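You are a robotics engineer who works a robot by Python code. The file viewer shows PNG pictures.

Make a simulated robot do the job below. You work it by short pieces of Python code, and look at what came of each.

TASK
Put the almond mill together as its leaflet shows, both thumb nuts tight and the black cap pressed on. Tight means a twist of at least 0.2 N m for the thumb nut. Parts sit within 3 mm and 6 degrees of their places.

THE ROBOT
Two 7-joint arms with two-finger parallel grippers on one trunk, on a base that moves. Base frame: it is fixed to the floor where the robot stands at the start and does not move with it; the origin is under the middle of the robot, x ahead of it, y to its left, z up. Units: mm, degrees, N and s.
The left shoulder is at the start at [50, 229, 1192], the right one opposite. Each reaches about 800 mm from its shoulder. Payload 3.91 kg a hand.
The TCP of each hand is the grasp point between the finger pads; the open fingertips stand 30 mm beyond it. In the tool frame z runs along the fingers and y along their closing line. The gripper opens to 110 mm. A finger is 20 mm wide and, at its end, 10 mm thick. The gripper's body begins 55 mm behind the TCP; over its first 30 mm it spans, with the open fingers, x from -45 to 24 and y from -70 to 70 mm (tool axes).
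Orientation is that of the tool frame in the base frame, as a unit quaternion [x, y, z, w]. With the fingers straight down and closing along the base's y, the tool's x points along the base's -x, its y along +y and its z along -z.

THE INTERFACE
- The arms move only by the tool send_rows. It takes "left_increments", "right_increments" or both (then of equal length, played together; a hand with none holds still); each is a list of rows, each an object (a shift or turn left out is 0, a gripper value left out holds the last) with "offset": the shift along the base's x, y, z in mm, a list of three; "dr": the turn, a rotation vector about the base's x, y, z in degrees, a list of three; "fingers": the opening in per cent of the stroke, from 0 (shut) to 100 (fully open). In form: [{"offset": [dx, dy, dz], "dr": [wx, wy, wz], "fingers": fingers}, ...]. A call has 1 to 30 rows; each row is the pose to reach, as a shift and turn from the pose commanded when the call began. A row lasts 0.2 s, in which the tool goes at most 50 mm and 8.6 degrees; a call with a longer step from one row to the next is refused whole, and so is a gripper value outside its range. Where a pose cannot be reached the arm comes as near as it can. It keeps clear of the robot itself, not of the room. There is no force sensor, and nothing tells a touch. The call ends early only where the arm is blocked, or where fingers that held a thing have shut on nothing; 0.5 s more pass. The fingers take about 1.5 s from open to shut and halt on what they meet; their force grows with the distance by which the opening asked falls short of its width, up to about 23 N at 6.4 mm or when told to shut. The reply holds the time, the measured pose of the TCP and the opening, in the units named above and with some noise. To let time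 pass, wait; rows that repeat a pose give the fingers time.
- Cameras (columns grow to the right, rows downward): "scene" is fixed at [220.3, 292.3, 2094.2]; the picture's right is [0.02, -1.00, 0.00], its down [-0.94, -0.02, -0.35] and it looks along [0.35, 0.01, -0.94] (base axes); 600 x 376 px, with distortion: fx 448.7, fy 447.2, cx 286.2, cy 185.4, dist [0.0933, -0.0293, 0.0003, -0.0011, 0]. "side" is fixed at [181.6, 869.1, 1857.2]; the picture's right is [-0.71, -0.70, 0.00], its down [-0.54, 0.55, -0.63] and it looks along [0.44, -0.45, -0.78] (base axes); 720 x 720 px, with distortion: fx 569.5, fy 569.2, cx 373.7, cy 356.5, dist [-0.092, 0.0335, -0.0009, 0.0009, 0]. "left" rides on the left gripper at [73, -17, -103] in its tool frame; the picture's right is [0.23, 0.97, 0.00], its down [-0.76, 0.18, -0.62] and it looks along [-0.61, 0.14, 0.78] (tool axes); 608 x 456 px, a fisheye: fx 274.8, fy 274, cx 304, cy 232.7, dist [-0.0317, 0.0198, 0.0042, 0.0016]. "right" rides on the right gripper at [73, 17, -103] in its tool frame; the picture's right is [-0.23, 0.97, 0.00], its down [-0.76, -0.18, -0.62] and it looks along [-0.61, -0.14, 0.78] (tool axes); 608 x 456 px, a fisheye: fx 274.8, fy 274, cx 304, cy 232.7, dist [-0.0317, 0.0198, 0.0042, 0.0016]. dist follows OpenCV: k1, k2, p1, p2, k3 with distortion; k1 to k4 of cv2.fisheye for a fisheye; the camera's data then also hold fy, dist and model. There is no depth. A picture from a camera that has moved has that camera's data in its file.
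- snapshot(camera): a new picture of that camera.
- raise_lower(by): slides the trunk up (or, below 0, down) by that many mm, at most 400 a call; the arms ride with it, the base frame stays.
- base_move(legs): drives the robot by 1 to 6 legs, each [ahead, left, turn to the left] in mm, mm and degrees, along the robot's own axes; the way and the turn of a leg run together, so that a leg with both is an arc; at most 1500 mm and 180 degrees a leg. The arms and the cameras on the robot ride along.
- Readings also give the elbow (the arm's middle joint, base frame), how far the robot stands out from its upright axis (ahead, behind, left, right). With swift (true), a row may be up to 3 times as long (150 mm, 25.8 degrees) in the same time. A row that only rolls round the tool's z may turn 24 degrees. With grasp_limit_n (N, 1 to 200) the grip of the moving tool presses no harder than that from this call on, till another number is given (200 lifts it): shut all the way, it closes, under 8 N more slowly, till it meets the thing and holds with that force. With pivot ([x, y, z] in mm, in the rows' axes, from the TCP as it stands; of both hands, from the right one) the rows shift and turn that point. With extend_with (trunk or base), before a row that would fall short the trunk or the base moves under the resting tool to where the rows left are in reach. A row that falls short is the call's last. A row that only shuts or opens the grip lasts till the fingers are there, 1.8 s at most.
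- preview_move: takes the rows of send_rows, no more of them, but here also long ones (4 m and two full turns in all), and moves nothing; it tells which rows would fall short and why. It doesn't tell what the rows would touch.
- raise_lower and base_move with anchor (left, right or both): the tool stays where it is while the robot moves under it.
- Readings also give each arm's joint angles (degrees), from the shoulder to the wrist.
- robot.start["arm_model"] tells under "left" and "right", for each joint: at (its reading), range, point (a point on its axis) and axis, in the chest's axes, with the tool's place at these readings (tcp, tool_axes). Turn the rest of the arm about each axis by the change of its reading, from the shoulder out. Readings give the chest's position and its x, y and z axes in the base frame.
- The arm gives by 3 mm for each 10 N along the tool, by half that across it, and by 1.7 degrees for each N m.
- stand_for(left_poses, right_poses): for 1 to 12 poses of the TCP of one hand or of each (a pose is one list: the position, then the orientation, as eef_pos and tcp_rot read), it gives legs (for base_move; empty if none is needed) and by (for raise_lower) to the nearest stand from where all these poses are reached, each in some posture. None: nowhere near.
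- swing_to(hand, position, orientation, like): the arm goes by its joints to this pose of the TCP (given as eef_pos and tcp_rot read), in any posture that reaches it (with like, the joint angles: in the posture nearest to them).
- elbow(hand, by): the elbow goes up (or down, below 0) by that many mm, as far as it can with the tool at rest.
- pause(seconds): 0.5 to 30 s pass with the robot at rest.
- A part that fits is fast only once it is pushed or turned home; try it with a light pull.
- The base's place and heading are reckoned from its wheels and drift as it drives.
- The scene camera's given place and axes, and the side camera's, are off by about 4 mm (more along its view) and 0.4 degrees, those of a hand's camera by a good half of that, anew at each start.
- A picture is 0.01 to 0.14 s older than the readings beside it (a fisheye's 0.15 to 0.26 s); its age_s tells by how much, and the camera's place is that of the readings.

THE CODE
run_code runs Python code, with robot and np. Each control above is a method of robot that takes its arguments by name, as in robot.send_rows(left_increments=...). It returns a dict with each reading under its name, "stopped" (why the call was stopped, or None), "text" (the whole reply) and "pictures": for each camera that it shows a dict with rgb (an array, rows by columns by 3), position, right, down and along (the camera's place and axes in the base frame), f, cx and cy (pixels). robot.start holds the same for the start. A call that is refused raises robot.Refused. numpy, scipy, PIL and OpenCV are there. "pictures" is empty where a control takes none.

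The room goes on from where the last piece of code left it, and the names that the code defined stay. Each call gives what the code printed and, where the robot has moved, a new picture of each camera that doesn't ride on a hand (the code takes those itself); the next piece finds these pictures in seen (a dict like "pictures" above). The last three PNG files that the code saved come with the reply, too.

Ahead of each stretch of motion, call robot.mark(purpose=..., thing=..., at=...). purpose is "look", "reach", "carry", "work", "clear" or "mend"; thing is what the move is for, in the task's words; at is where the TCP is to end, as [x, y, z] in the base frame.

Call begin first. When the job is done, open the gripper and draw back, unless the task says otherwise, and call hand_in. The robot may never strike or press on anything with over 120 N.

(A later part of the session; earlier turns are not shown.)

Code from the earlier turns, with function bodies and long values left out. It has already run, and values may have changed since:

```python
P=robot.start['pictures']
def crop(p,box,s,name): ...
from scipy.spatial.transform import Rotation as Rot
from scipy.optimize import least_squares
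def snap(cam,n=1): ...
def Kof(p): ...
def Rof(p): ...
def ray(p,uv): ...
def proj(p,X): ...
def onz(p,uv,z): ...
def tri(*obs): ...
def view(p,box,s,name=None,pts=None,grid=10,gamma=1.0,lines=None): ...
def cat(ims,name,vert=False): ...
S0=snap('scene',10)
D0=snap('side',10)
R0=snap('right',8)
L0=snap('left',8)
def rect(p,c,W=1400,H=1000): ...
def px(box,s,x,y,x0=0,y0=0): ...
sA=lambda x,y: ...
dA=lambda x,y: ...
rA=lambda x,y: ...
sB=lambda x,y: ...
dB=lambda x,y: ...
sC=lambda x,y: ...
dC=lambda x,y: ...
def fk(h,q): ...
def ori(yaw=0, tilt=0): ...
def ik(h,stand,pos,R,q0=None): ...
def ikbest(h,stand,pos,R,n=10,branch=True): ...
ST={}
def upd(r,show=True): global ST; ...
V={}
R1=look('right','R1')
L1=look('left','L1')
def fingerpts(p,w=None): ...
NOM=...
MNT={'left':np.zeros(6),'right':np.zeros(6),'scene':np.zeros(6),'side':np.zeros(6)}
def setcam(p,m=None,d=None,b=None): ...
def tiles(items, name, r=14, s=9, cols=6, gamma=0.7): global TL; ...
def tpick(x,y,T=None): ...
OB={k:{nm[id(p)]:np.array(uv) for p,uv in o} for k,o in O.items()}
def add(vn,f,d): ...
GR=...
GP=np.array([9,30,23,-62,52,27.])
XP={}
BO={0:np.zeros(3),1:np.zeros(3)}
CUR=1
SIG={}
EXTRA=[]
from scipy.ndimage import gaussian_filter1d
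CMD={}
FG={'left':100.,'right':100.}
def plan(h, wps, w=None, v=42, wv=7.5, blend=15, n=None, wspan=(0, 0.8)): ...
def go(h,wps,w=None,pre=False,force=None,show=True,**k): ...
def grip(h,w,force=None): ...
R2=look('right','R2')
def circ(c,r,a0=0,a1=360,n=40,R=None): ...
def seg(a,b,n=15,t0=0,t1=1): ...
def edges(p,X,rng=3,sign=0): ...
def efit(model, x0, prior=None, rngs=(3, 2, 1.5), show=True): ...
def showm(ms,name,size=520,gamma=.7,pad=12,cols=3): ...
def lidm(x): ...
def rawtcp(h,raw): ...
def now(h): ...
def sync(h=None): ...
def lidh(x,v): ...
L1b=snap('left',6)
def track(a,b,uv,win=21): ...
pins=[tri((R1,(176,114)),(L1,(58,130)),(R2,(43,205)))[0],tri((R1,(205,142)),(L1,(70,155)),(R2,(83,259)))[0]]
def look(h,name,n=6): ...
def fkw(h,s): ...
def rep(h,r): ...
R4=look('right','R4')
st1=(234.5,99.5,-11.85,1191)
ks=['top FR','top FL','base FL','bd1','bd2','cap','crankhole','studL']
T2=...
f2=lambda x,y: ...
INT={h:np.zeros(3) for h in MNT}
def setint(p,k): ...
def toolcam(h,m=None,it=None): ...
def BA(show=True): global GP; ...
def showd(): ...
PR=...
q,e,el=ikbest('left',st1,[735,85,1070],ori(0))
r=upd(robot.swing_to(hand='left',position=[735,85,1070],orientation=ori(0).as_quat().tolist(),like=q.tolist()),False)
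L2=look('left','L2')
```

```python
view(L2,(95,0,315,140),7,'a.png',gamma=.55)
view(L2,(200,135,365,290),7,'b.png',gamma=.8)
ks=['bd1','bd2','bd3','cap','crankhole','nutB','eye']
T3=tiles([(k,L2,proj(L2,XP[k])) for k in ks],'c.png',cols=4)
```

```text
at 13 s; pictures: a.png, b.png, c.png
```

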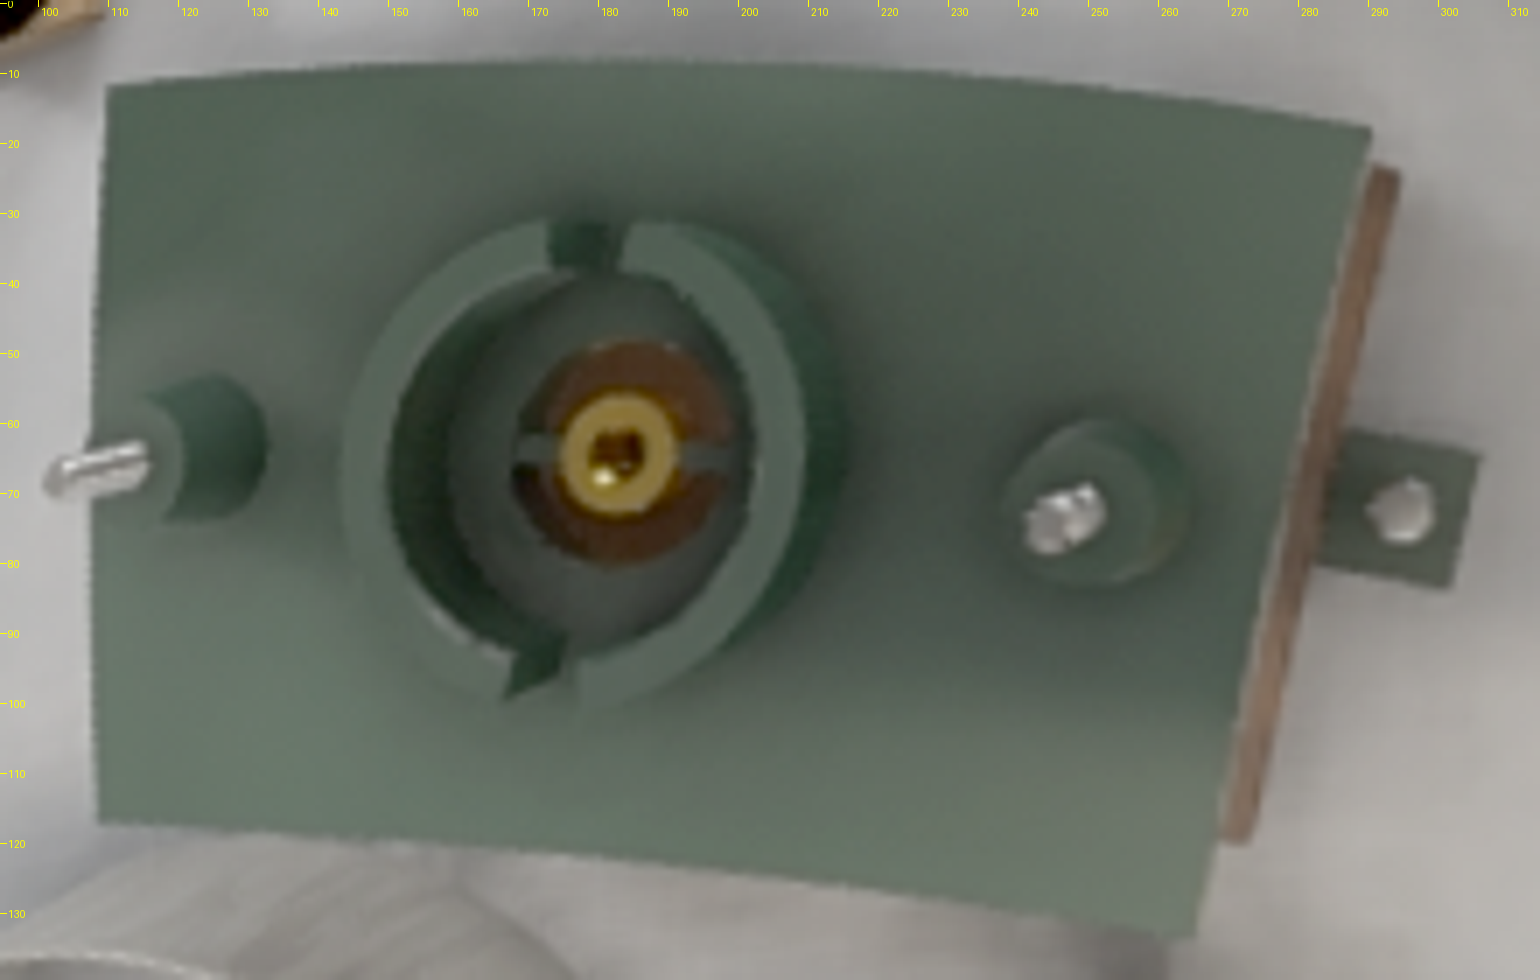

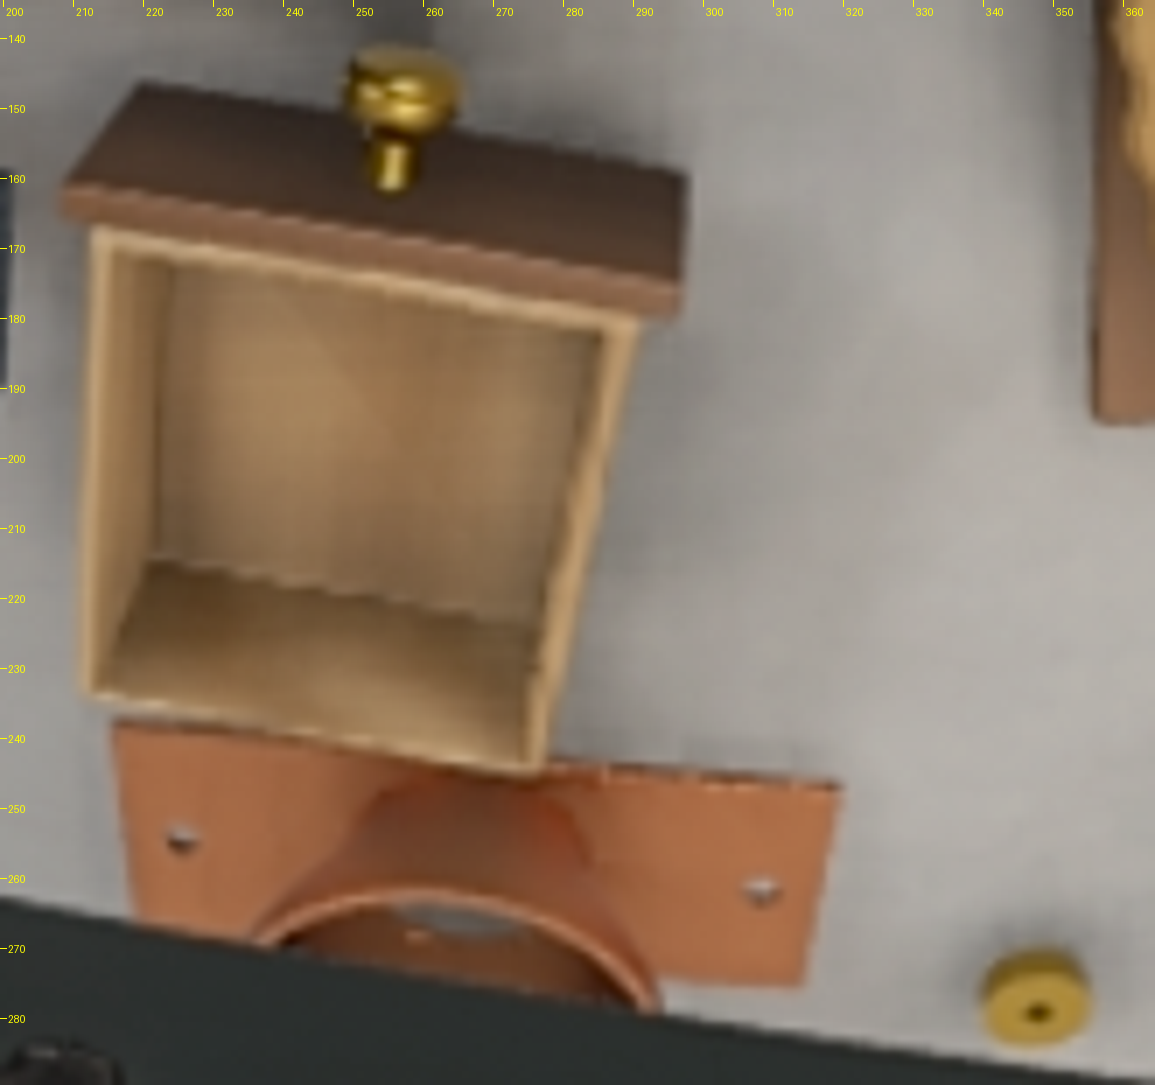

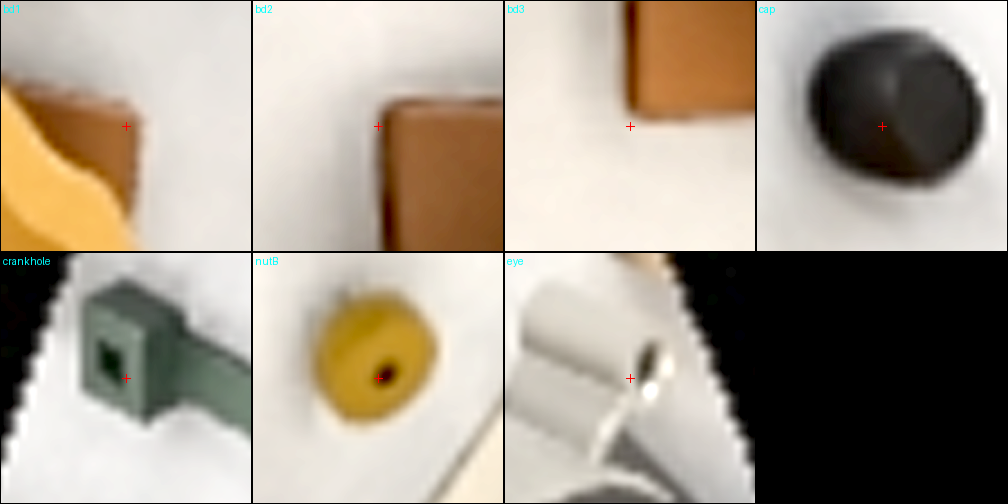

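```python
add('L2',lambda x,y:px((95,0),7,x,y),{'top FR':(107,86),'top FL':(1374,127),'top BR':(97,823),'top BL':(1194,939),'bush':(618,455),'screwL':(1402,511),'studL':(1047,530),'studR':(58,478)})
add('L2',lambda x,y:px((200,135),7,x,y),{'dr FRbot':(139,81),'dr FLbot':(690,175),'dr BR':(79,701),'dr BL':(546,777),'dr knob':(404,91),'hop FR':(111,724),'hop FL':(845,786),'hop BL':(804,989),'hop holeL':(762,892),'hop holeR':(182,842),'nutA':(1038,1012)})
add('S0',sB,{'hop holeR':(588,229)})
add('L2',lambda x,y:tpick(x,y,T3),{'bd1':(143,110),'bd2':(391,102),'bd3':(635,119),'cap':(896,108),'crankhole':(110,361),'nutB':(386,375),'eye':(650,361)})
for k in('dr FLtop','dr FRtop','dr knob'): SIG[k]=1
for h in INT: INT[h]=np.zeros(3)
for p in V.values(): setint(p,np.zeros(3))
def gn(VAR,FAC,iters=12):
    names=sorted({n for f in FAC for n in f[0]}); off={}; N=0
    for n in names: off[n]=N; N+=len(VAR[n])
    for it in range(iters):
        H=np.zeros((N,N)); g=np.zeros(N); chi=0; M=0
        for vs,fn in FAC:
            a=[np.array(VAR[n],float) for n in vs]; r=np.atleast_1d(fn(*a)).ravel(); J=[]; I=[]
            for i,n in enumerate(vs):
                for j in range(len(a[i])):
                    a[i][j]+=1e-4; J.append((np.atleast_1d(fn(*a)).ravel()-r)/1e-4); a[i][j]-=1e-4; I.append(off[n]+j)
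            J=np.array(J).T; w=1/np.sqrt(1+(r/2)**2)
            H[np.ix_(I,I)]+=J.T@(J*w[:,None]); g[I]+=J.T@(w*r); chi+=(w*r*r).sum(); M+=len(r)
        dx=-np.linalg.solve(H+1e-8*np.eye(N),g)
        for n in names: VAR[n]=VAR[n]+dx[off[n]:off[n]+len(VAR[n])]
        if abs(dx).max()<.02: break
    sd=np.sqrt(np.diag(np.linalg.inv(H+1e-8*np.eye(N))))
    return chi,M-N,{n:sd[off[n]:off[n]+len(VAR[n])] for n in names}
PR=dict(dp=1.,dr=.25); XF={}; XV={}
_cc={}
def cam(v,m,d,b):
    key=(v,m.tobytes(),d.tobytes(),b.tobytes())
    if key not in _cc:
        if len(_cc)>20000: _cc.clear()
        p=V[v]; _cc[key]=setcam({k:p[k] for k in p if k!='st'},m,d,b)
    return _cc[key]
def vv(v): return ['m:'+V[v]['h'],'d:'+v,'b:%d'%V[v]['stand']]
def BA(show=True):
    global GP
    _cc.clear()
    ks=[k for k in OB if len(OB[k])>=2]
    for k in ks:
        if k not in XP: XP[k]=tri(*[(V[v],uv) for v,uv in OB[k].items()])[0]
    VAR={'g':GP,**{'m:'+h:MNT[h] for h in MNT},**{'b:%d'%s:BO[s] for s in BO},**{'d:'+v:V[v].get('d',np.zeros(6)) for v in V},**{k:XP[k] for k in ks},**XV}
    F=[]
    for k in ks:
        for v,uv in OB[k].items(): F.append((vv(v)+[k],lambda m,d,b,X,v=v,uv=uv,s=SIG.get(k,.35):(proj(cam(v,m,d,b),X)-uv)/s))
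    for v,p in V.items(): F.append((['d:'+v],lambda d,s=(np.array([PR['dp']]*3+[PR['dr']]*3) if p['h'] in NOM else 1e-3):d/s))
    Tg=lambda g:[(g[0],-55,g[1]),(-g[0],-55,g[1]),(g[0],55,g[1]),(-g[0],55,g[1]),(g[2],-g[4],g[3]),(g[2],-g[5],g[3]),(g[2],g[5],g[3]),(g[2],g[4],g[3])]
    for h in NOM: F+=[(['m:'+h,'g'],lambda m,g,h=h:(proj(toolcam(h,m),Tg(g))-np.array(GR[h]))/.5),(['m:'+h],lambda m:m/[2.5,2.5,2.5,.25,.25,.25])]
    for h in('scene','side'): F.append((['m:'+h],lambda m:m/[5,5,6,.4,.4,.4]))
    F+=[(['g'],lambda g:(g[1]-30)/.5),(['b:%d'%CUR],lambda b:b/1e-3)]
    sl=sorted(BO)
    for a,b in zip(sl,sl[1:]): F.append((['b:%d'%a,'b:%d'%b],lambda a,b:(a-b)/[4,4,.4]))
    for f in XF.values(): F+=f
    chi,dof,sd=gn(VAR,F); GP=VAR['g']
    for h in MNT: MNT[h]=VAR['m:'+h]
    for s in BO: BO[s]=VAR['b:%d'%s]
    for v,p in V.items(): p['d']=VAR['d:'+v]; setcam(p,b=BO[p['stand']])
    for k in ks: XP[k]=VAR[k]
    for k in XV: XV[k]=VAR[k]
    print('chi2 %.0f dof %d'%(chi,dof),'left',MNT['left'].round(2),'right',MNT['right'].round(2),{k:v.round(2) for k,v in BO.items()})
    for k in ks+list(XV):
        if k in sd and (show is True or (show and any(k.startswith(a) for a in show))):
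            e={v:np.linalg.norm(proj(V[v],XP[k])-uv) for v,uv in OB.get(k,{}).items()}
            print(k,VAR[k].round(2),'+-',sd[k].round(1),{v:round(float(a),1) for v,a in e.items() if a>.7})
def showd(*n):
    for k,p in V.items():
        if p['h'] in NOM and (not n or k in n): print(' ',k,'d',p['d'].round(2),'true-cmd',(p['tcp']+p['d'][:3]-p['cmd'][0]).round(2) if 'cmd' in p else '',(Rot.from_rotvec(p['d'][3:],degrees=True)*p['R']*p['cmd'][1].inv()).as_rotvec(degrees=True).round(2) if 'cmd' in p else '')
# the mill: level rectangle around its axis
XV['mill']=np.array([690.6,-34,917,0.]); XV['milld']=np.array([53,59,88.,66,32,3.])
def M(m,q): 
    c,s=np.cos(np.radians(m[3])),np.sin(np.radians(m[3])); return m[:3]+np.array(q,float)@np.array([[c,s,0],[-s,c,0],[0,0,1]])
def mpts(d): return {'top FL':(-d[0],d[2],0),'top FR':(-d[0],-d[2],0),'top BL':(d[1],d[2],0),'top BR':(d[1],-d[2],0),'studL':(0,d[3],d[4]),'studR':(0,-d[3],d[4]),'bush':(0,0,d[5])}
XF['mill']=[(['mill','milld',k],lambda m,d,X,k=k:(M(m,mpts(d)[k])-X)/.1) for k in mpts(XV['milld'])]
XF['level']=[(list(a),lambda a,b:(a[2]-b[2])/.2) for a in(('bd1','bd2'),('bd2','bd3'),('nutA','nutB'),('hop FL','hop BL'),('hop FL','hop FR'),('hop FL','hop holeL'),('hop holeL','hop holeR'),('blk1','blk2'),('blk2','blk3'),('blk3','blk4'),('dr BL','dr BR'),('dr FLbot','dr FRbot'))]
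import time; t=time.time(); BA(); print(time.time()-t); showd()
```

```text
chi2 145 dof 276 left [ 0.32  2.62  2.61 -0.2   0.15  0.1 ] right [ 1.99 -0.04 -0.91  0.12 -0.1  -0.02] {0: array([ 1.65, -0.76,  0.02]), 1: array([-0.,  0.,  0.])}
top FL [635.89  53.75 920.29] +- [0.7 0.6 1. ] {'S0': 0.9}
top FR [ 636.74 -123.36  920.28] +- [0.7 0.6 1. ] {}
top BL [747.79  54.16 920.29] +- [0.9 0.6 1. ] {'D0': 0.9}
top BR [ 748.55 -122.93  920.31] +- [0.9 0.7 1. ] {}
bush [690.26 -34.59 921.45] +- [0.7 0.6 1.1] {}
studL [690.02  31.55 955.71] +- [0.8 0.6 1.2] {'L2': 0.8}
studR [ 690.54 -100.76  955.69] +- [0.8 0.7 1.2] {'L1': 0.8}
screwL [689.58  68.   859.93] +- [0.9 0.7 1.5] {}
base FL [634.88  54.97 858.11] +- [1.1 0.9 2. ] {}
lidhole [539.67  -8.02 878.47] +- [0.7 0.6 1.3] {}
nutA [974.28 217.91 869.04] +- [1.6 1.1 1.4] {}
nutB [825.23 442.61 869.06] +- [1.4 1.3 1.4] {}
cap [540.76 278.67 863.99] +- [0.9 1.  1.4] {}
crankhole [ 793.51 -372.89  866.28] +- [1.4 1.4 1.6] {}
crankknob [ 823.57 -289.25  883.51] +- [3.3 4.1 5.2] {}
crankend [ 827.47 -280.43  857.28] +- [3.4 4.2 5.4] {}
hop FL [924.86 157.44 857.66] +- [1.4 1.  1.5] {}
hop BL [989.34 164.96 857.67] +- [1.6 1.1 1.5] {}
hop FR [944.7   -2.11 857.65] +- [1.5 1.  1.5] {}
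hop holeL [959.8  147.29 857.68] +- [1.5 1.  1.5] {}
hop rim [967.19  81.57 914.31] +- [2.2 1.7 2.7] {}
dr BL [898.28  90.63 901.56] +- [1.4 0.9 1.6] {}
dr BR [900.11   1.95 901.56] +- [1.4 1.  1.6] {'D0': 0.8}
dr FLtop [798.04  94.86 897.6 ] +- [4.1 3.8 6.7] {}
dr FRtop [797.96  -5.98 898.11] +- [4.1 4.2 6.7] {}
dr FLbot [794.3   94.55 857.82] +- [1.1 0.8 1.6] {}
dr knob [780.57  43.87 879.25] +- [1.9 1.2 3.3] {'R1': 1.1, 'L2': 0.9}
shaft top [518.54 507.82 997.03] +- [1.4 1.5 1.9] {}
cone base [518.   508.36 875.62] +- [1.3 1.3 1.7] {}
blk1 [538.34 545.55 875.8 ] +- [1.3 1.4 1.5] {}
blk2 [555.54 487.77 875.78] +- [1.2 1.3 1.5] {}
blk3 [496.83 470.26 875.76] +- [1.2 1.2 1.5] {'S0': 0.8}
blk4 [479.48 527.85 875.75] +- [1.3 1.4 1.5] {'S0': 0.8}
ring [527.15 602.31 882.15] +- [1.4 1.5 1.7] {}
dr FRbot [794.96  -4.75 857.81] +- [1.1 0.8 1.6] {}
bd1 [586.69 303.05 860.78] +- [0.9 0.9 1.2] {}
bd2 [643.61 122.35 860.76] +- [0.8 0.6 1.2] {}
bd3 [824.15 179.36 860.77] +- [1.2 0.9 1.2] {}
eye [581.27 446.29 902.83] +- [1.1 1.2 1.3] {}
pin0 [ 543.67 -214.78  929.91] +- [0.7 0.7 1.1] {}
pin1 [ 601.1  -200.26  929.75] +- [0.8 0.9 1.2] {}
hop holeR [975.91  15.42 857.69] +- [1.6 1.1 1.5] {}
mill [690.27 -34.6  920.29   0.24] +- [0.7 0.6 1.  0.1] {}
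milld [53.96 57.9  88.55 66.16 35.41  1.16] +- [0.3 0.4 0.2 0.4 0.8 0.6] {}
0.9176347255706787
  R1 d [-0.89 -0.22  0.2  -0.02 -0.    0.13] true-cmd  
  L1 d [-2.05  1.04  0.4   0.06  0.02  0.05] true-cmd  
  R0 d [ 0.   -0.01 -0.22 -0.06  0.05  0.02] true-cmd  
  L0 d [-0.04 -0.14 -0.23 -0.01  0.01 -0.  ] true-cmd  
  R2 d [ 1.03 -2.32  3.63 -0.08  0.12 -0.49] true-cmd [ 0.88 -1.63  4.68] [-0.38 -0.04 -0.44]
  R3 d [-0.17 -0.81 -0.12 -0.02  0.   -0.  ] true-cmd [-1.56 -0.4   4.85] [ 0.   -0.17  0.16]
  R4 d [ 0.34  1.31 -0.32  0.35 -0.04 -0.45] true-cmd [-1.56  0.96 -0.25] [ 0.15  0.13 -0.25]
  L2 d [ 1.25  0.53 -2.06 -0.05 -0.06 -0.01] true-cmd [ 1.87  0.47 -1.34] [-0.2   0.02  0.04]
at 13 s; pictures: none, as the robot has not moved
```

```python
R4b=look('right','R4b')
ks=[k for k in OB if 'R4' in OB[k]]
print(dict(zip(ks,track(R4,R4b,[OB[k]['R4'] for k in ks]).astype(float).round(2).tolist())))
print('lid in hand',track(R4,R4b,[(305,201),(226,178),(305,108),(386,178)]))
print(R4['st']['right_joint angles'],ST['right_joint angles'])
def drm(x,vs=None):
    m=x[:4]; L,hw,ph,pw,pt,H=x[4:10]; o=[]
    E={'l':((3,hw,0),(L,hw,0)),'r':((3,-hw,0),(L,-hw,0)),'b':((L,-hw,0),(L,hw,0)),'ft':((-pt,-pw,ph),(-pt,pw,ph)),'fb1':((-pt,-pw,-H),(-pt,-15,-H)),'fb2':((-pt,15,-H),(-pt,pw,-H)),'fl':((-pt,pw,-H),(-pt,pw,ph)),'fr':((-pt,-pw,-H),(-pt,-pw,ph)),'pb':((0,-hw,ph),(0,hw,ph)),'lb':((3,hw,-H),(L,hw,-H))}
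    for v,ks in vs or ((L2,'l r b ft fb1 fb2 fl fr pb'),(L1,'r b ft fb2 fl lb'),(S0,'r b fb1 fb2 fl fr'),(D0,'r b lb fb2'),(R1,'fb1 fr')):
        o+=[(v,seg(M(m,E[k][0]),M(m,E[k][1]),12,.1,.9)) for k in ks.split()]
    return o
DR=efit(drm,[801,45,901,.7,98,44.5,0,50,6,45],[5,5,5,2,5,2,2,2,2,4]); showm(drm(DR),'a.png',size=500)
def opn(x):
    m=XV['mill']; xf,hw,zf,zb,xb,t=x; xt=-XV['milld'][0]; o=[]
    S=lambda v,a,b:(v,seg(M(m,a),M(m,b),12,.1,.9))
    for v in(R0,R4,L1):
        o+=[S(v,(xf,s*hw,zf),(xf,s*hw,-20)) for s in(-1,1)]+[S(v,(xb,-80,zb),(xb,80,zb))]
    o+=[S(D0,(xf,s*hw,zf),(xf,s*hw,-20)) for s in(-1,1)]
    o+=[S(R4,(xt,-85,-t),(xt,40,-t)),S(R0,(xt,-45,-t),(xt,45,-t))]
    return o
OP=efit(opn,[-52,45.5,-58,-65,-54,5],[3,2,1,3,3,2]); showm(opn(OP)+[(R2,np.vstack([m[1] for m in opn(OP)[:3]]))],'b.png',size=500,gamma=.55)
```

```text
{'top FL': [1.78, 1.56], 'top FR': [4.19, 1.28], 'cap': [1.51, 3.09], 'crankhole': [1.78, -1.24], 'bd1': [0.97, 3.26], 'bd2': [1.85, 1.94], 'pin0': [6.22, 0.01]}
lid in hand [[-0.114 -0.144]
 [ 0.022  0.039]
 [ 5.182  0.123]
 [ 0.148  5.476]]
[91.2, 59.7, -84.3, 112.9, -86.8, 96.2, -160.7] [91.3, 59.6, -84.3, 112.9, -86.9, 96.2, -160.5]
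[803.76  44.9  900.91   0.51  96.48  41.32  -2.89  50.29   7.07  48.68] +- [0.29 0.1  0.51 0.11 0.56 0.23 0.72 0.11 0.21 0.74] med px 0.15 n [4, 8, 12, 12, 12, 12, 12, 12, 12, 12, 10, 10, 12, 12, 12, 12, 9, 12, 12, 12, 12, 12, 10, 12, 12, 12, 12]
[-54.86  45.22 -58.   -63.27 -55.15   9.42] +- [0.12 0.14 1.   1.04 0.51 0.25] med px 0.12 n [12, 12, 12, 9, 12, 12, 8, 9, 12, 12, 10, 12, 12]
at 13 s; pictures: a.png, b.png
```

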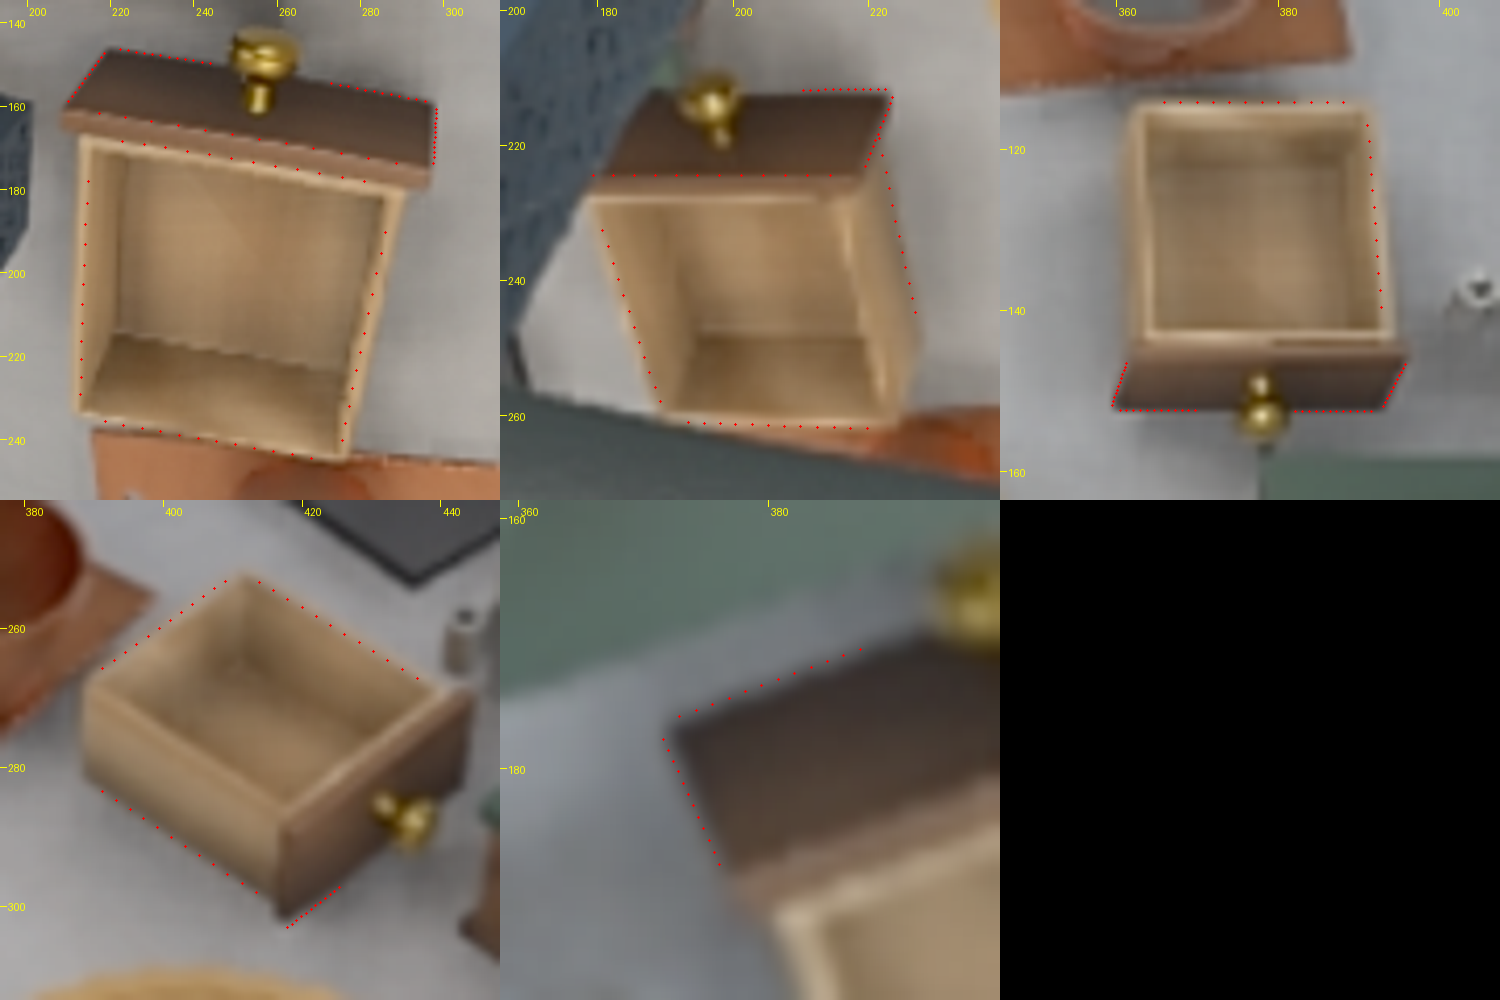

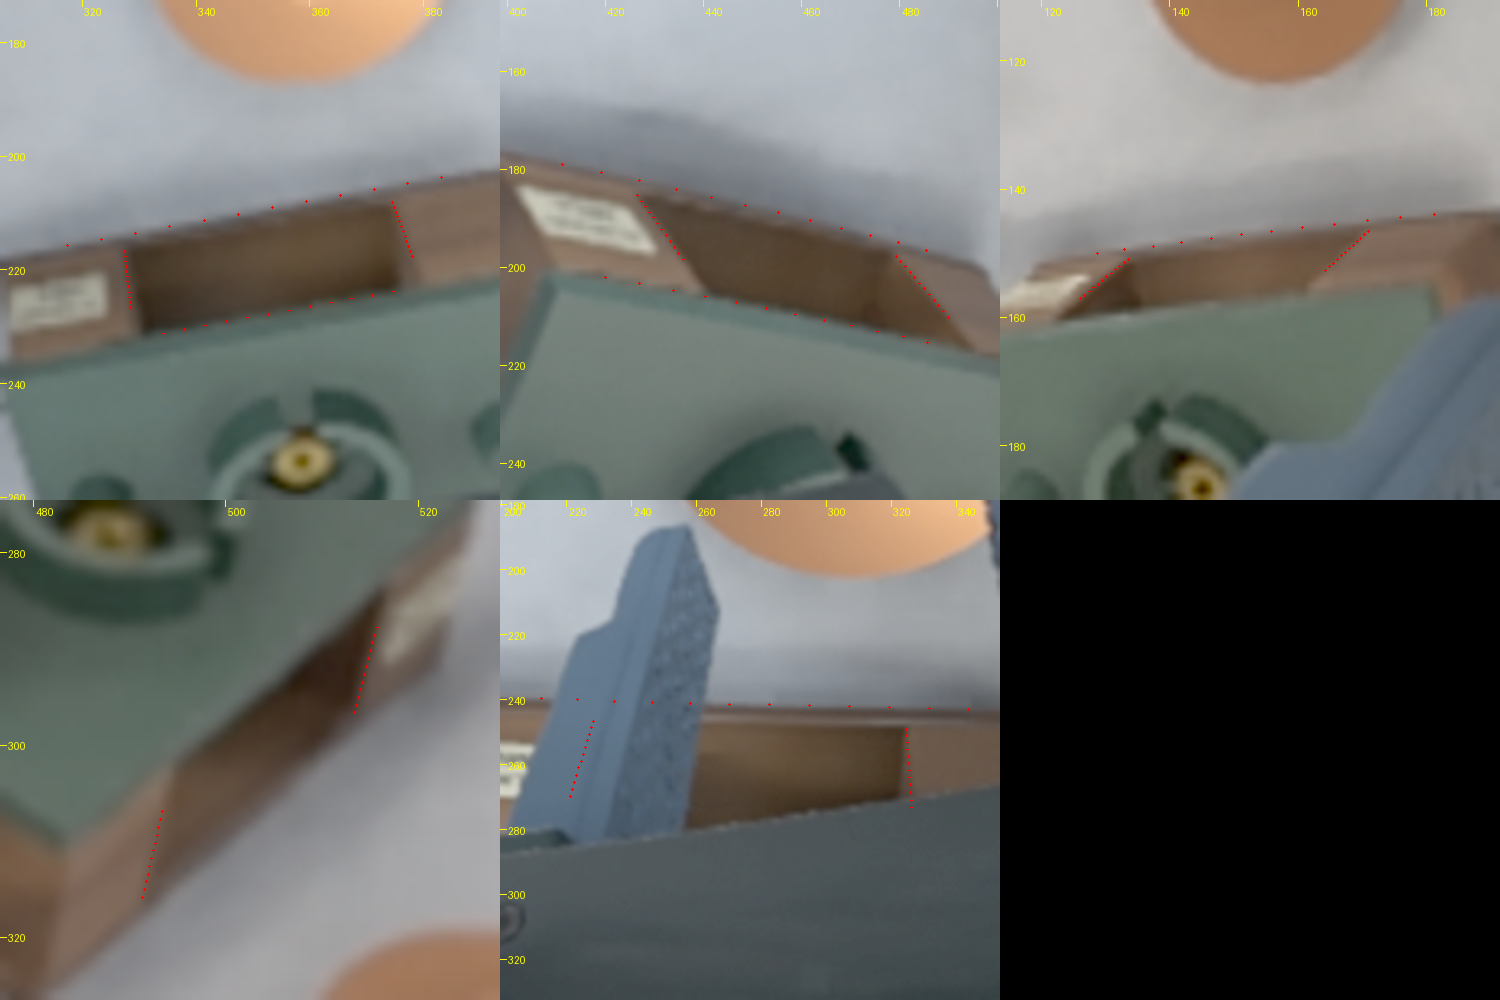

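```python
for k,dv in zip(ks,track(R4,R4b,[OB[k]['R4'] for k in ks])): OB[k]['R4b']=OB[k]['R4']+dv
R4b['tcp']=(R4b['tcp']+R4['tcp'])/2
L1b.update(h='left',stand=1,tcp=np.array([549.6,256.1,1225.9]),R=rawtcp('left',L1b)[1]); V['L1b']=setcam(L1b)
kk=['top BR','bush','screwL','nutA','cap','hop FL','hop holeL','dr BL','dr FLbot','shaft top','cone base','blk1','blk2','blk3','blk4','ring','eye']
for k,dv in zip(kk,track(L1,L1b,[OB[k]['L1'] for k in kk])): OB[k]['L1b']=OB[k]['L1']+dv
for p in(R1,L1,R2,R4,L2): p['lag']=True
import inspect
class _PR(dict): pass
PR=dict(dp=3.,dr=.4)
def settle_priors(): XF['settled']=[(['d:'+v],lambda d:d/np.array([.75,.75,.75,.06,.06,.06])) for v,p in V.items() if p['h'] in NOM and not p.get('lag')]
_BA=BA
def BA(show=True): settle_priors(); _BA(show)
BA(['mill','dr','lid','bd','shaft','cone','ring']); showd()
def plan(h,wps,w=None,v=44,wv=7.5,blend=15,n=None,wspan=(0,.8),soft=True):
    p0,R0_=CMD[h]; pts=[p0]; Rs=[R0_]
    for p,R in wps: pts.append(np.array(p,float)); Rs.append(Rs[-1] if R is None else R)
    X=[];Q=[]
    for i in range(len(wps)):
        rv=(Rs[i+1]*Rs[i].inv()).as_rotvec(); L=max(np.linalg.norm(pts[i+1]-pts[i]),np.degrees(np.linalg.norm(rv))*v/wv,1)
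        for t in np.linspace(0,1,int(L*2)+2)[(1 if i else 0):]:
            X.append(pts[i]+t*(pts[i+1]-pts[i])); q=(Rot.from_rotvec(rv*t)*Rs[i]).as_quat()
            if Q and q@Q[-1]<0: q=-q
            Q.append(q)
    Z=np.c_[X,Q]
    if len(wps)>1 and blend:
        k=min(int(blend*8),len(Z)-1); E=np.r_[2*Z[0]-Z[k:0:-1],Z,2*Z[-1]-Z[::-1][1:k+1]]
        Z=gaussian_filter1d(E,blend*2,axis=0,radius=k)[k:-k]
    L=len(Z)/2; tail=[.6,.22,.04,.004] if soft else [.5]
    m=max(0,int(np.ceil(L/v-.5-sum(tail)))); wt=np.array([.5]+[1]*m+tail); assert len(wt)<=30,len(wt)
    s=np.cumsum(wt)/wt.sum(); rows=[]
    for t in s:
        a=t*(len(Z)-1); i=min(int(a),len(Z)-2); z=Z[i]+(a-i)*(Z[i+1]-Z[i])
        row={'offset':(z[:3]-p0).round(3).tolist(),'dr':(Rot.from_quat(z[3:])*R0_.inv()).as_rotvec(degrees=True).round(3).tolist()}
        if w is not None: row['fingers']=float(np.clip(FG[h]+(w/1.1-FG[h])*np.clip((t-wspan[0])/(wspan[1]-wspan[0]),0,1),0,100))
        rows.append(row)
    return rows,[pts[-1],Rs[-1]]
robot.mark(purpose='reach',thing='drawer of the almond mill',at=[830,45,905])
go('left',[([820,46,1000],ori(.6)),([829,45,955],None)])
L3=look('left','L3'); view(L3,(0,0,608,340),2.6,'a.png',grid=50,gamma=.8,pts=list(XP.values()))
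```

```text
chi2 136 dof 354 left [ 0.24  2.64  2.5  -0.2   0.19  0.11] right [ 1.91 -0.23 -1.05  0.08 -0.03 -0.13] {0: array([ 2.41, -0.98,  0.01]), 1: array([-0.,  0.,  0.])}
lidhole [539.21  -7.58 880.12] +- [0.7 0.5 1.2] {}
dr BL [896.6   90.66 902.89] +- [1.4 0.8 1.5] {}
dr BR [898.46   2.32 902.88] +- [1.4 0.9 1.6] {'D0': 0.8}
dr FLtop [796.72  94.98 899.01] +- [4.1 3.8 6.7] {}
dr FRtop [796.59  -5.51 899.63] +- [4.1 4.2 6.7] {}
dr FLbot [793.11  94.75 858.95] +- [1.1 0.7 1.6] {}
dr knob [779.25  44.17 880.85] +- [1.9 1.1 3.3] {'R1': 1.1, 'L1': 0.7, 'L2': 0.9}
shaft top [518.18 506.67 997.89] +- [1.1 1.4 1.7] {}
cone base [517.55 507.16 876.77] +- [1.  1.2 1.6] {}
ring [526.5  600.84 883.26] +- [1.1 1.4 1.6] {}
dr FRbot [793.81  -4.39 858.95] +- [1.1 0.8 1.6] {}
bd1 [586.25 302.59 862.33] +- [0.8 0.9 1.2] {}
bd2 [642.75 122.45 862.31] +- [0.8 0.7 1.2] {}
bd3 [822.75 179.16 862.32] +- [1.2 0.9 1.2] {}
mill [689.24 -33.94 922.03   0.24] +- [0.8 0.5 1.  0.1] {}
milld [53.86 57.64 88.24 65.95 35.11  1.15] +- [0.3 0.4 0.2 0.4 0.8 0.6] {}
  R1 d [-1.66  0.55  0.51 -0.11 -0.09  0.01] true-cmd  
  L1 d [-2.6   1.63  0.2  -0.08 -0.05  0.03] true-cmd  
  R0 d [-0.06  0.07 -0.23 -0.    0.01 -0.  ] true-cmd  
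  L0 d [ 0.06 -0.12  0.03 -0.01 -0.01  0.01] true-cmd  
  R2 d [ 1.   -1.86  5.08 -0.13  0.26 -0.62] true-cmd [ 0.85 -1.17  6.13] [-0.44  0.1  -0.58]
  R3 d [ 0.24 -0.38  0.15 -0.   -0.   -0.  ] true-cmd [-1.15  0.03  5.11] [ 0.02 -0.18  0.16]
  R4 d [-0.06  3.2   0.4   0.3  -0.07 -0.62] true-cmd [-1.96  2.84  0.47] [ 0.1   0.1  -0.42]
  L2 d [ 0.49  0.85 -1.55 -0.09 -0.05 -0.04] true-cmd [ 1.11  0.79 -0.83] [-0.25  0.03  0.01]
  R4b d [-0.05 -0.32 -0.04  0.01  0.01  0.02] true-cmd [-1.   -0.88 -0.15] [-0.19 -0.04  0.06]
  L1b d [-0.11  0.5  -0.05  0.03  0.   -0.01] true-cmd  
t 15.1 left cmd [829.  45. 955.] cam- [-0.  -0.7  2. ] rd- [-0.7  0.4 -0.3] fk- [-0.5 -0.6  0. ] rerr [-0.13 -0.24 -0.02] w 110.2 q [  92.    8. -105.   51.  -80.   80. -125.] up 91.0
at 15 s; pictures: scene, side, a.png
```

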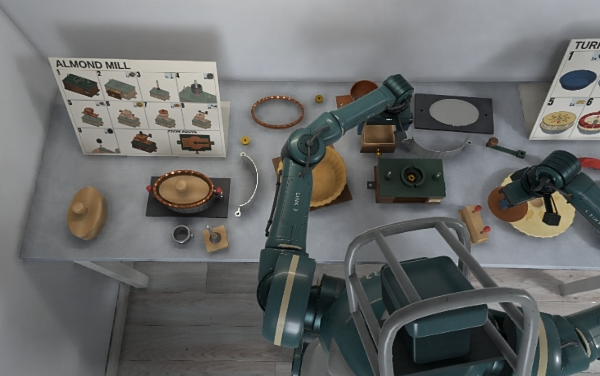

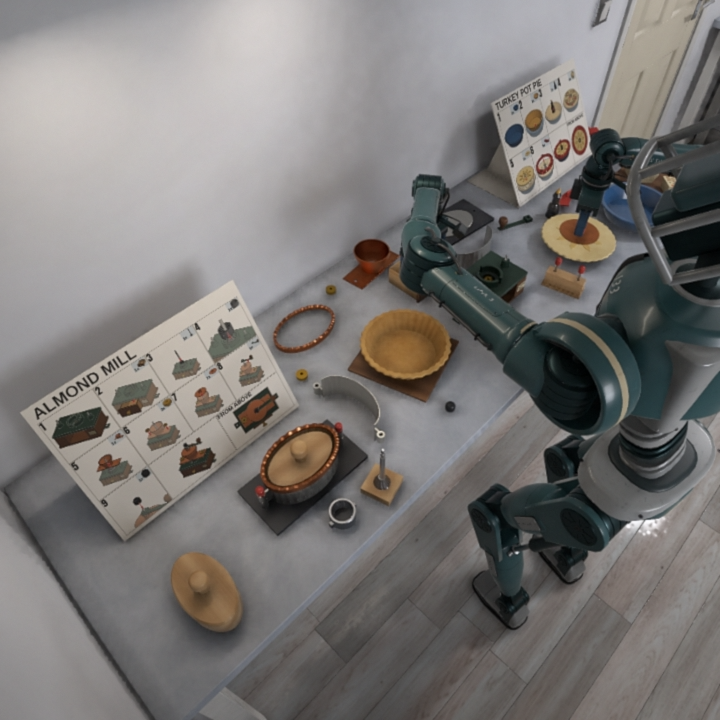

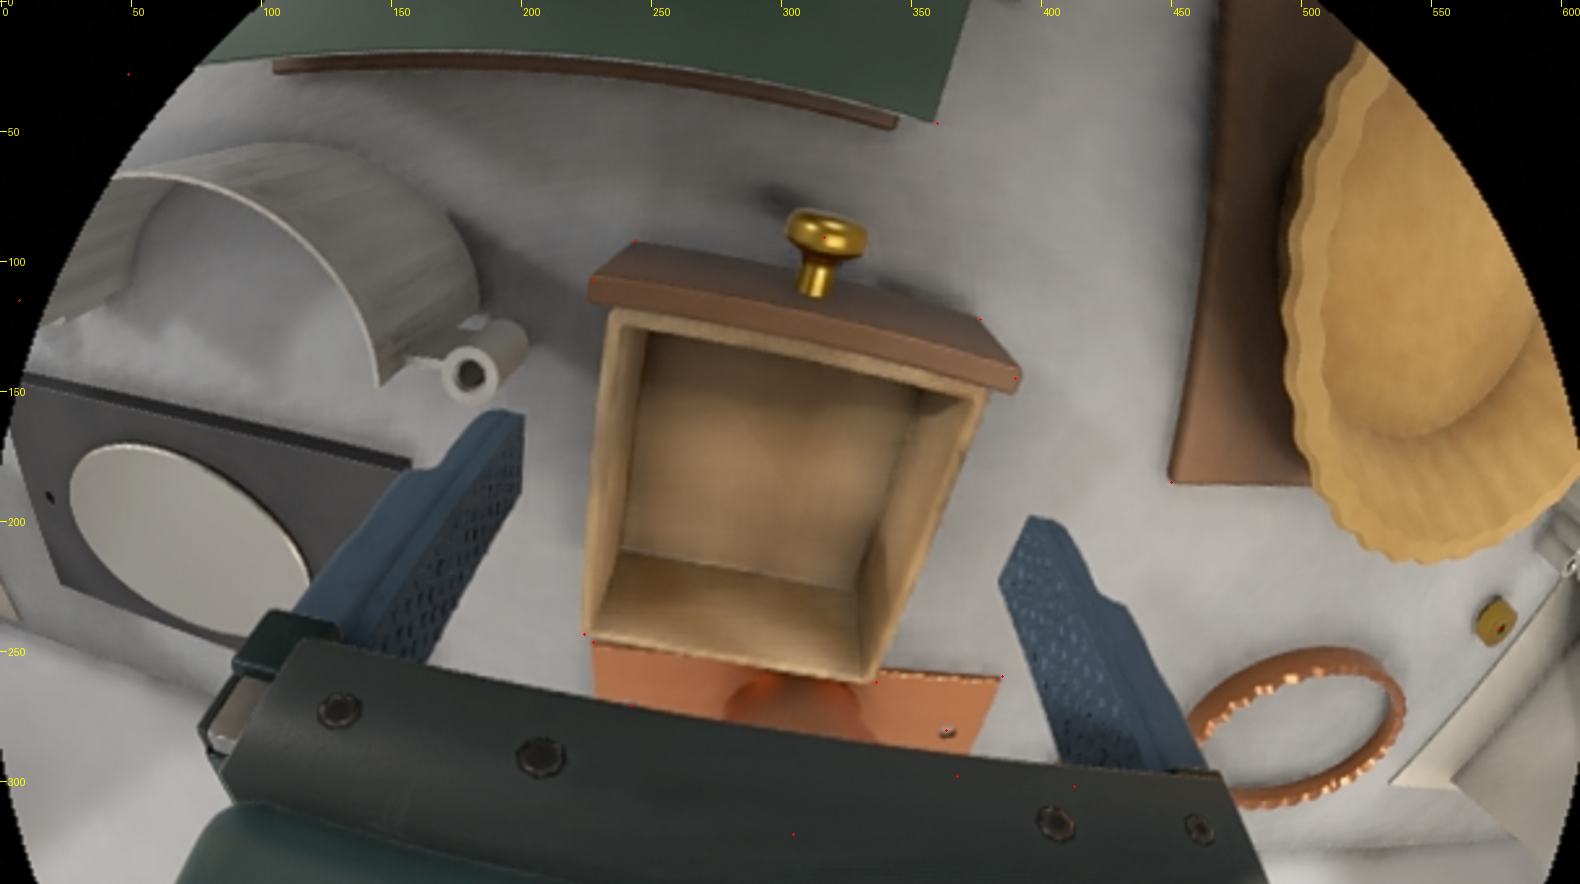

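```python
add('L3',lambda x,y:px((0,0),2.6,x,y),{'top BL':(936,123),'bd3':(1171,483),'nutB':(1501,629),'hop FL':(1002,678),'hop holeL':(947,733),'hop FR':(592,643),'dr FRbot':(635,240),'dr FLbot':(979,317),'eye2':(470,374)})
add('D0',dA,{'eye2':(832,151)}); add('R1',lambda x,y:px((0,0),2,x,y),{'eye2':(734,415)})
BA(['mill','eye2','dr']); showd('L3')
assert XP['eye2'][1]<-33
go('left',[([828,45.4,905],ori(.6))],w=101,v=35,soft=False,wspan=(0,.5))
grip('left',0)
L4=look('left','L4'); view(L4,(0,0,608,340),2.6,'a.png',grid=50,gamma=.8,pts=list(XP.values()))
```

```text
chi2 148 dof 379 left [ 0.29  2.68  2.52 -0.19  0.17  0.12] right [ 1.96 -0.24 -1.03  0.08 -0.06 -0.12] {0: array([ 2.41, -1.02,  0.  ]), 1: array([-0.,  0.,  0.])}
dr BL [896.33  90.45 903.54] +- [1.2 0.7 1.3] {}
dr BR [898.14   2.18 903.53] +- [1.2 0.8 1.3] {'D0': 0.8}
dr FLtop [796.55  94.78 899.5 ] +- [4.1 3.8 6.6] {}
dr FRtop [796.39  -5.66 900.09] +- [4.1 4.2 6.7] {}
dr FLbot [792.74  94.34 859.47] +- [0.7 0.5 1.1] {}
dr knob [779.12  44.03 881.43] +- [1.8 1.1 3.2] {'R1': 1.1, 'L1': 0.7, 'L2': 0.9}
dr FRbot [793.54  -4.24 859.49] +- [0.7 0.6 1.1] {}
eye2 [822.4  -32.19 903.26] +- [0.9 0.7 1.5] {'R1': 0.8}
mill [689.14 -34.05 922.3    0.23] +- [0.6 0.4 0.8 0.1] {}
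milld [53.83 57.69 88.23 65.92 35.15  1.24] +- [0.3 0.3 0.2 0.4 0.8 0.6] {}
  L3 d [ 0.04  0.22 -0.27 -0.01  0.01  0.01] true-cmd [-0.34  0.06  0.57] [-0.14 -0.23 -0.01]
Traceback (most recent call last):
  File "code28", line 5, in <module>
    assert XP['eye2'][1]<-33
           ^^^^^^^^^^^^^^^^^
AssertionError
at 15 s; pictures: none, as the robot has not moved
```

```python
robot.mark(purpose='reach',thing='drawer of the almond mill',at=[829,45.6,911])
go('left',[([829,45.7,911],ori(.6))],w=99,v=25,soft=False,wspan=(0,.4))
grip('left',0)
L4=look('left','L4'); view(L4,(0,0,608,340),2.6,'a.png',grid=50,gamma=.8,pts=list(XP.values()))
```

```text
t 16.2 left cmd [829.   45.7 911. ] cam- [-1.2 -0.2  1.5] rd- [ 1.5  0.5 -0.4] fk- [ 0.5 -0.5  0.5] rerr [-0.08 -0.15 -0.16] w 99.0 q [  87.    7. -106.   49.  -81.   76. -126.] up 91.0
t 17.1 left cmd [829.   45.7 911. ] cam- [-1.  -0.2  1.4] rd- [ 1.6  0.5 -0.5] fk- [ 0.  -1.4  0.6] rerr [-0.08 -0.17 -0.15] w 88.6 q [  87.    7. -106.   49.  -81.   76. -126.] up 91.0
at 17 s; pictures: scene, side, a.png
```

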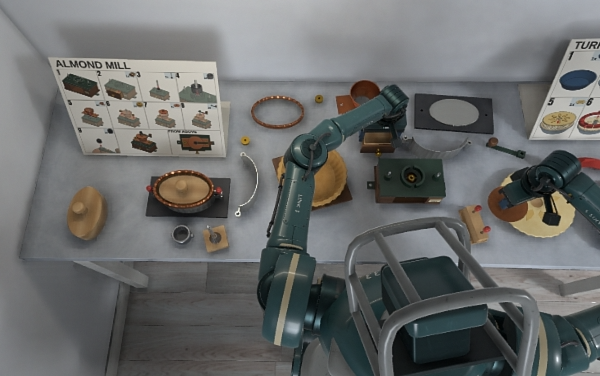

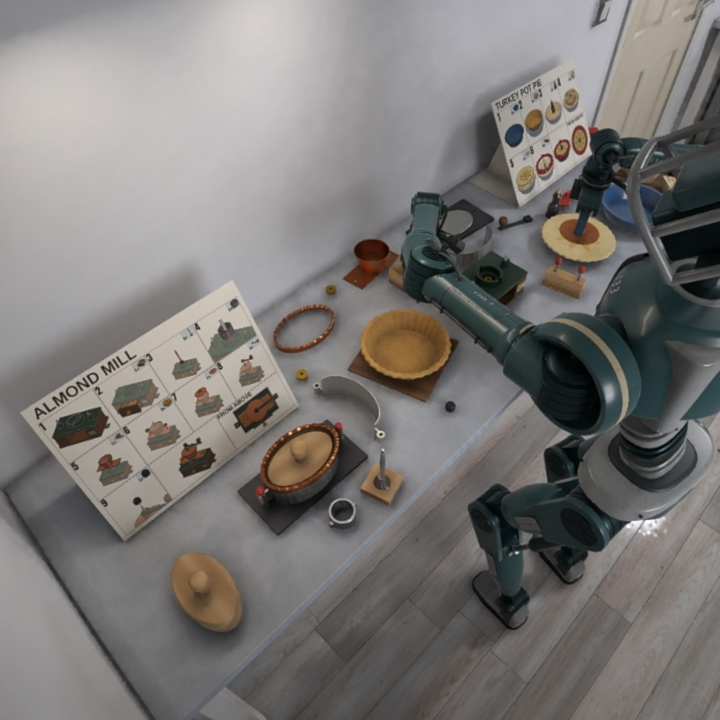

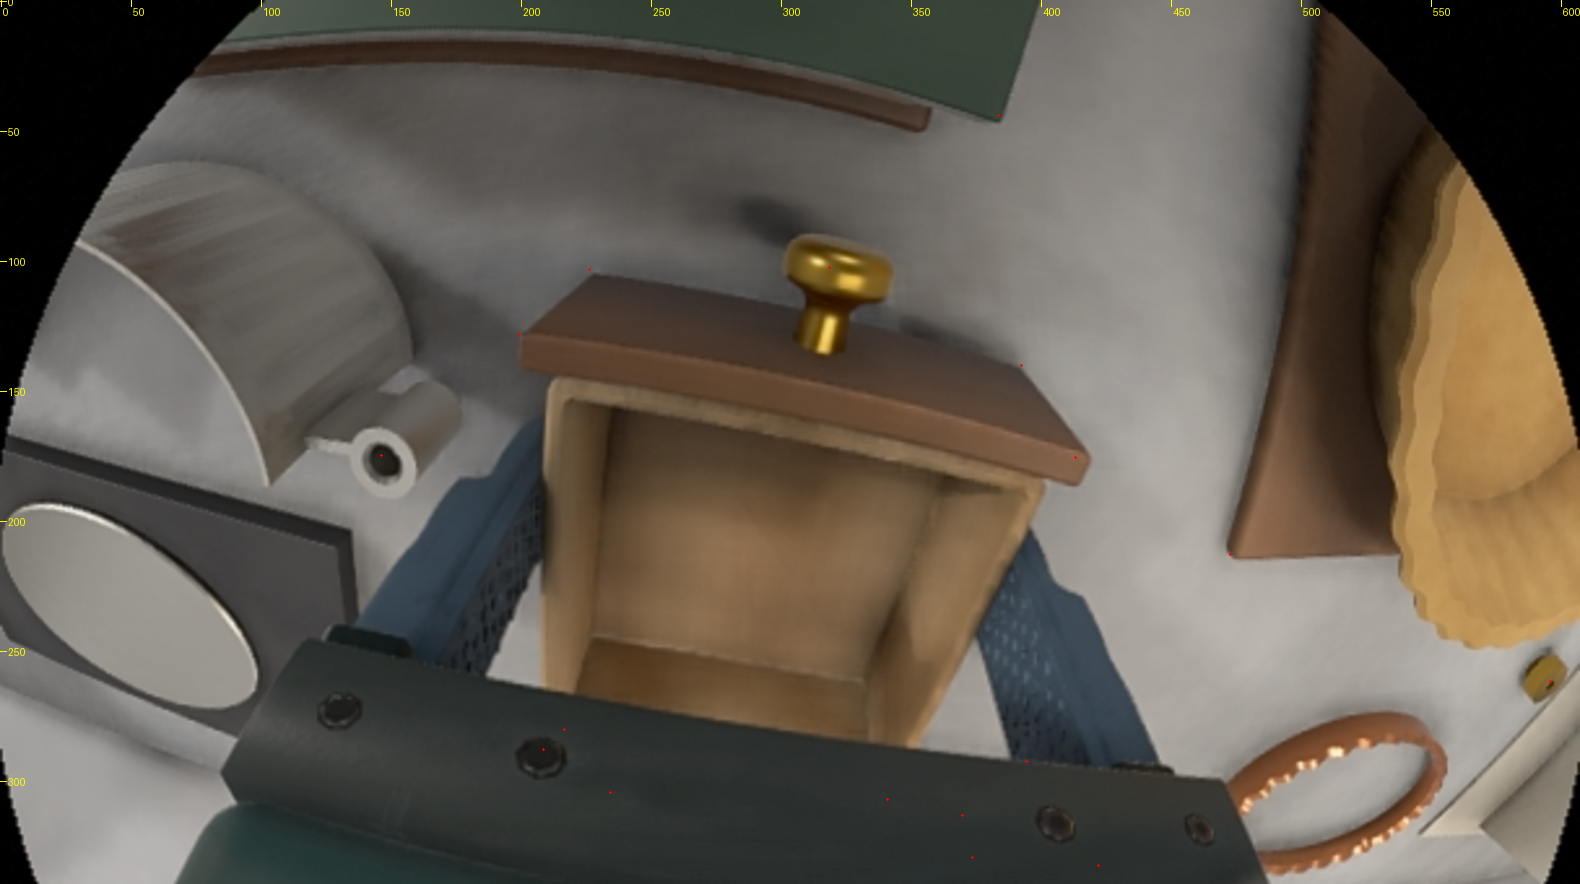

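```python
add('L4',lambda x,y:px((0,0),2.6,x,y),{'top BL':(1001,122),'bd3':(1233,559),'nutB':(1551,684),'eye2':(383,461)})
robot.mark(purpose='carry',thing='drawer into the body of the almond mill',at=[620,-34.3,918])
go('left',[([829,45.7,1045],None),([552,-34.6,1045],ori(.25)),([559,-34.6,919],None)])
L5=look('left','L5'); R5=look('right','R5')
view(L5,(100,50,500,320),3,'a.png',grid=20,gamma=.7); view(R5,(370,60,600,290),5,'b.png',grid=20,gamma=.6)
print(track(L4,L5,[(320,103),(317,130),(215,150),(398,188),(229,245),(333,261)]))
```

```text
t 20.7 left cmd [559.  -34.6 919. ] cam- [ 0.6 -0.8  1.3] rd- [ 0.8 -0.1 -0.9] fk- [ 0.4 -0.1 -0.9] rerr [-0.01  0.08  0.3 ] w 88.6 q [  96.    1. -111.  100.  -87.   69.  -71.] up 91.0
[[-66.716  -0.683]
 [-15.713 -14.338]
 [-17.317  -2.932]
 [  6.625   1.723]
 [  1.546 -12.093]
 [ 48.533   6.637]]
at 21 s; pictures: scene, side, a.png, b.png
```

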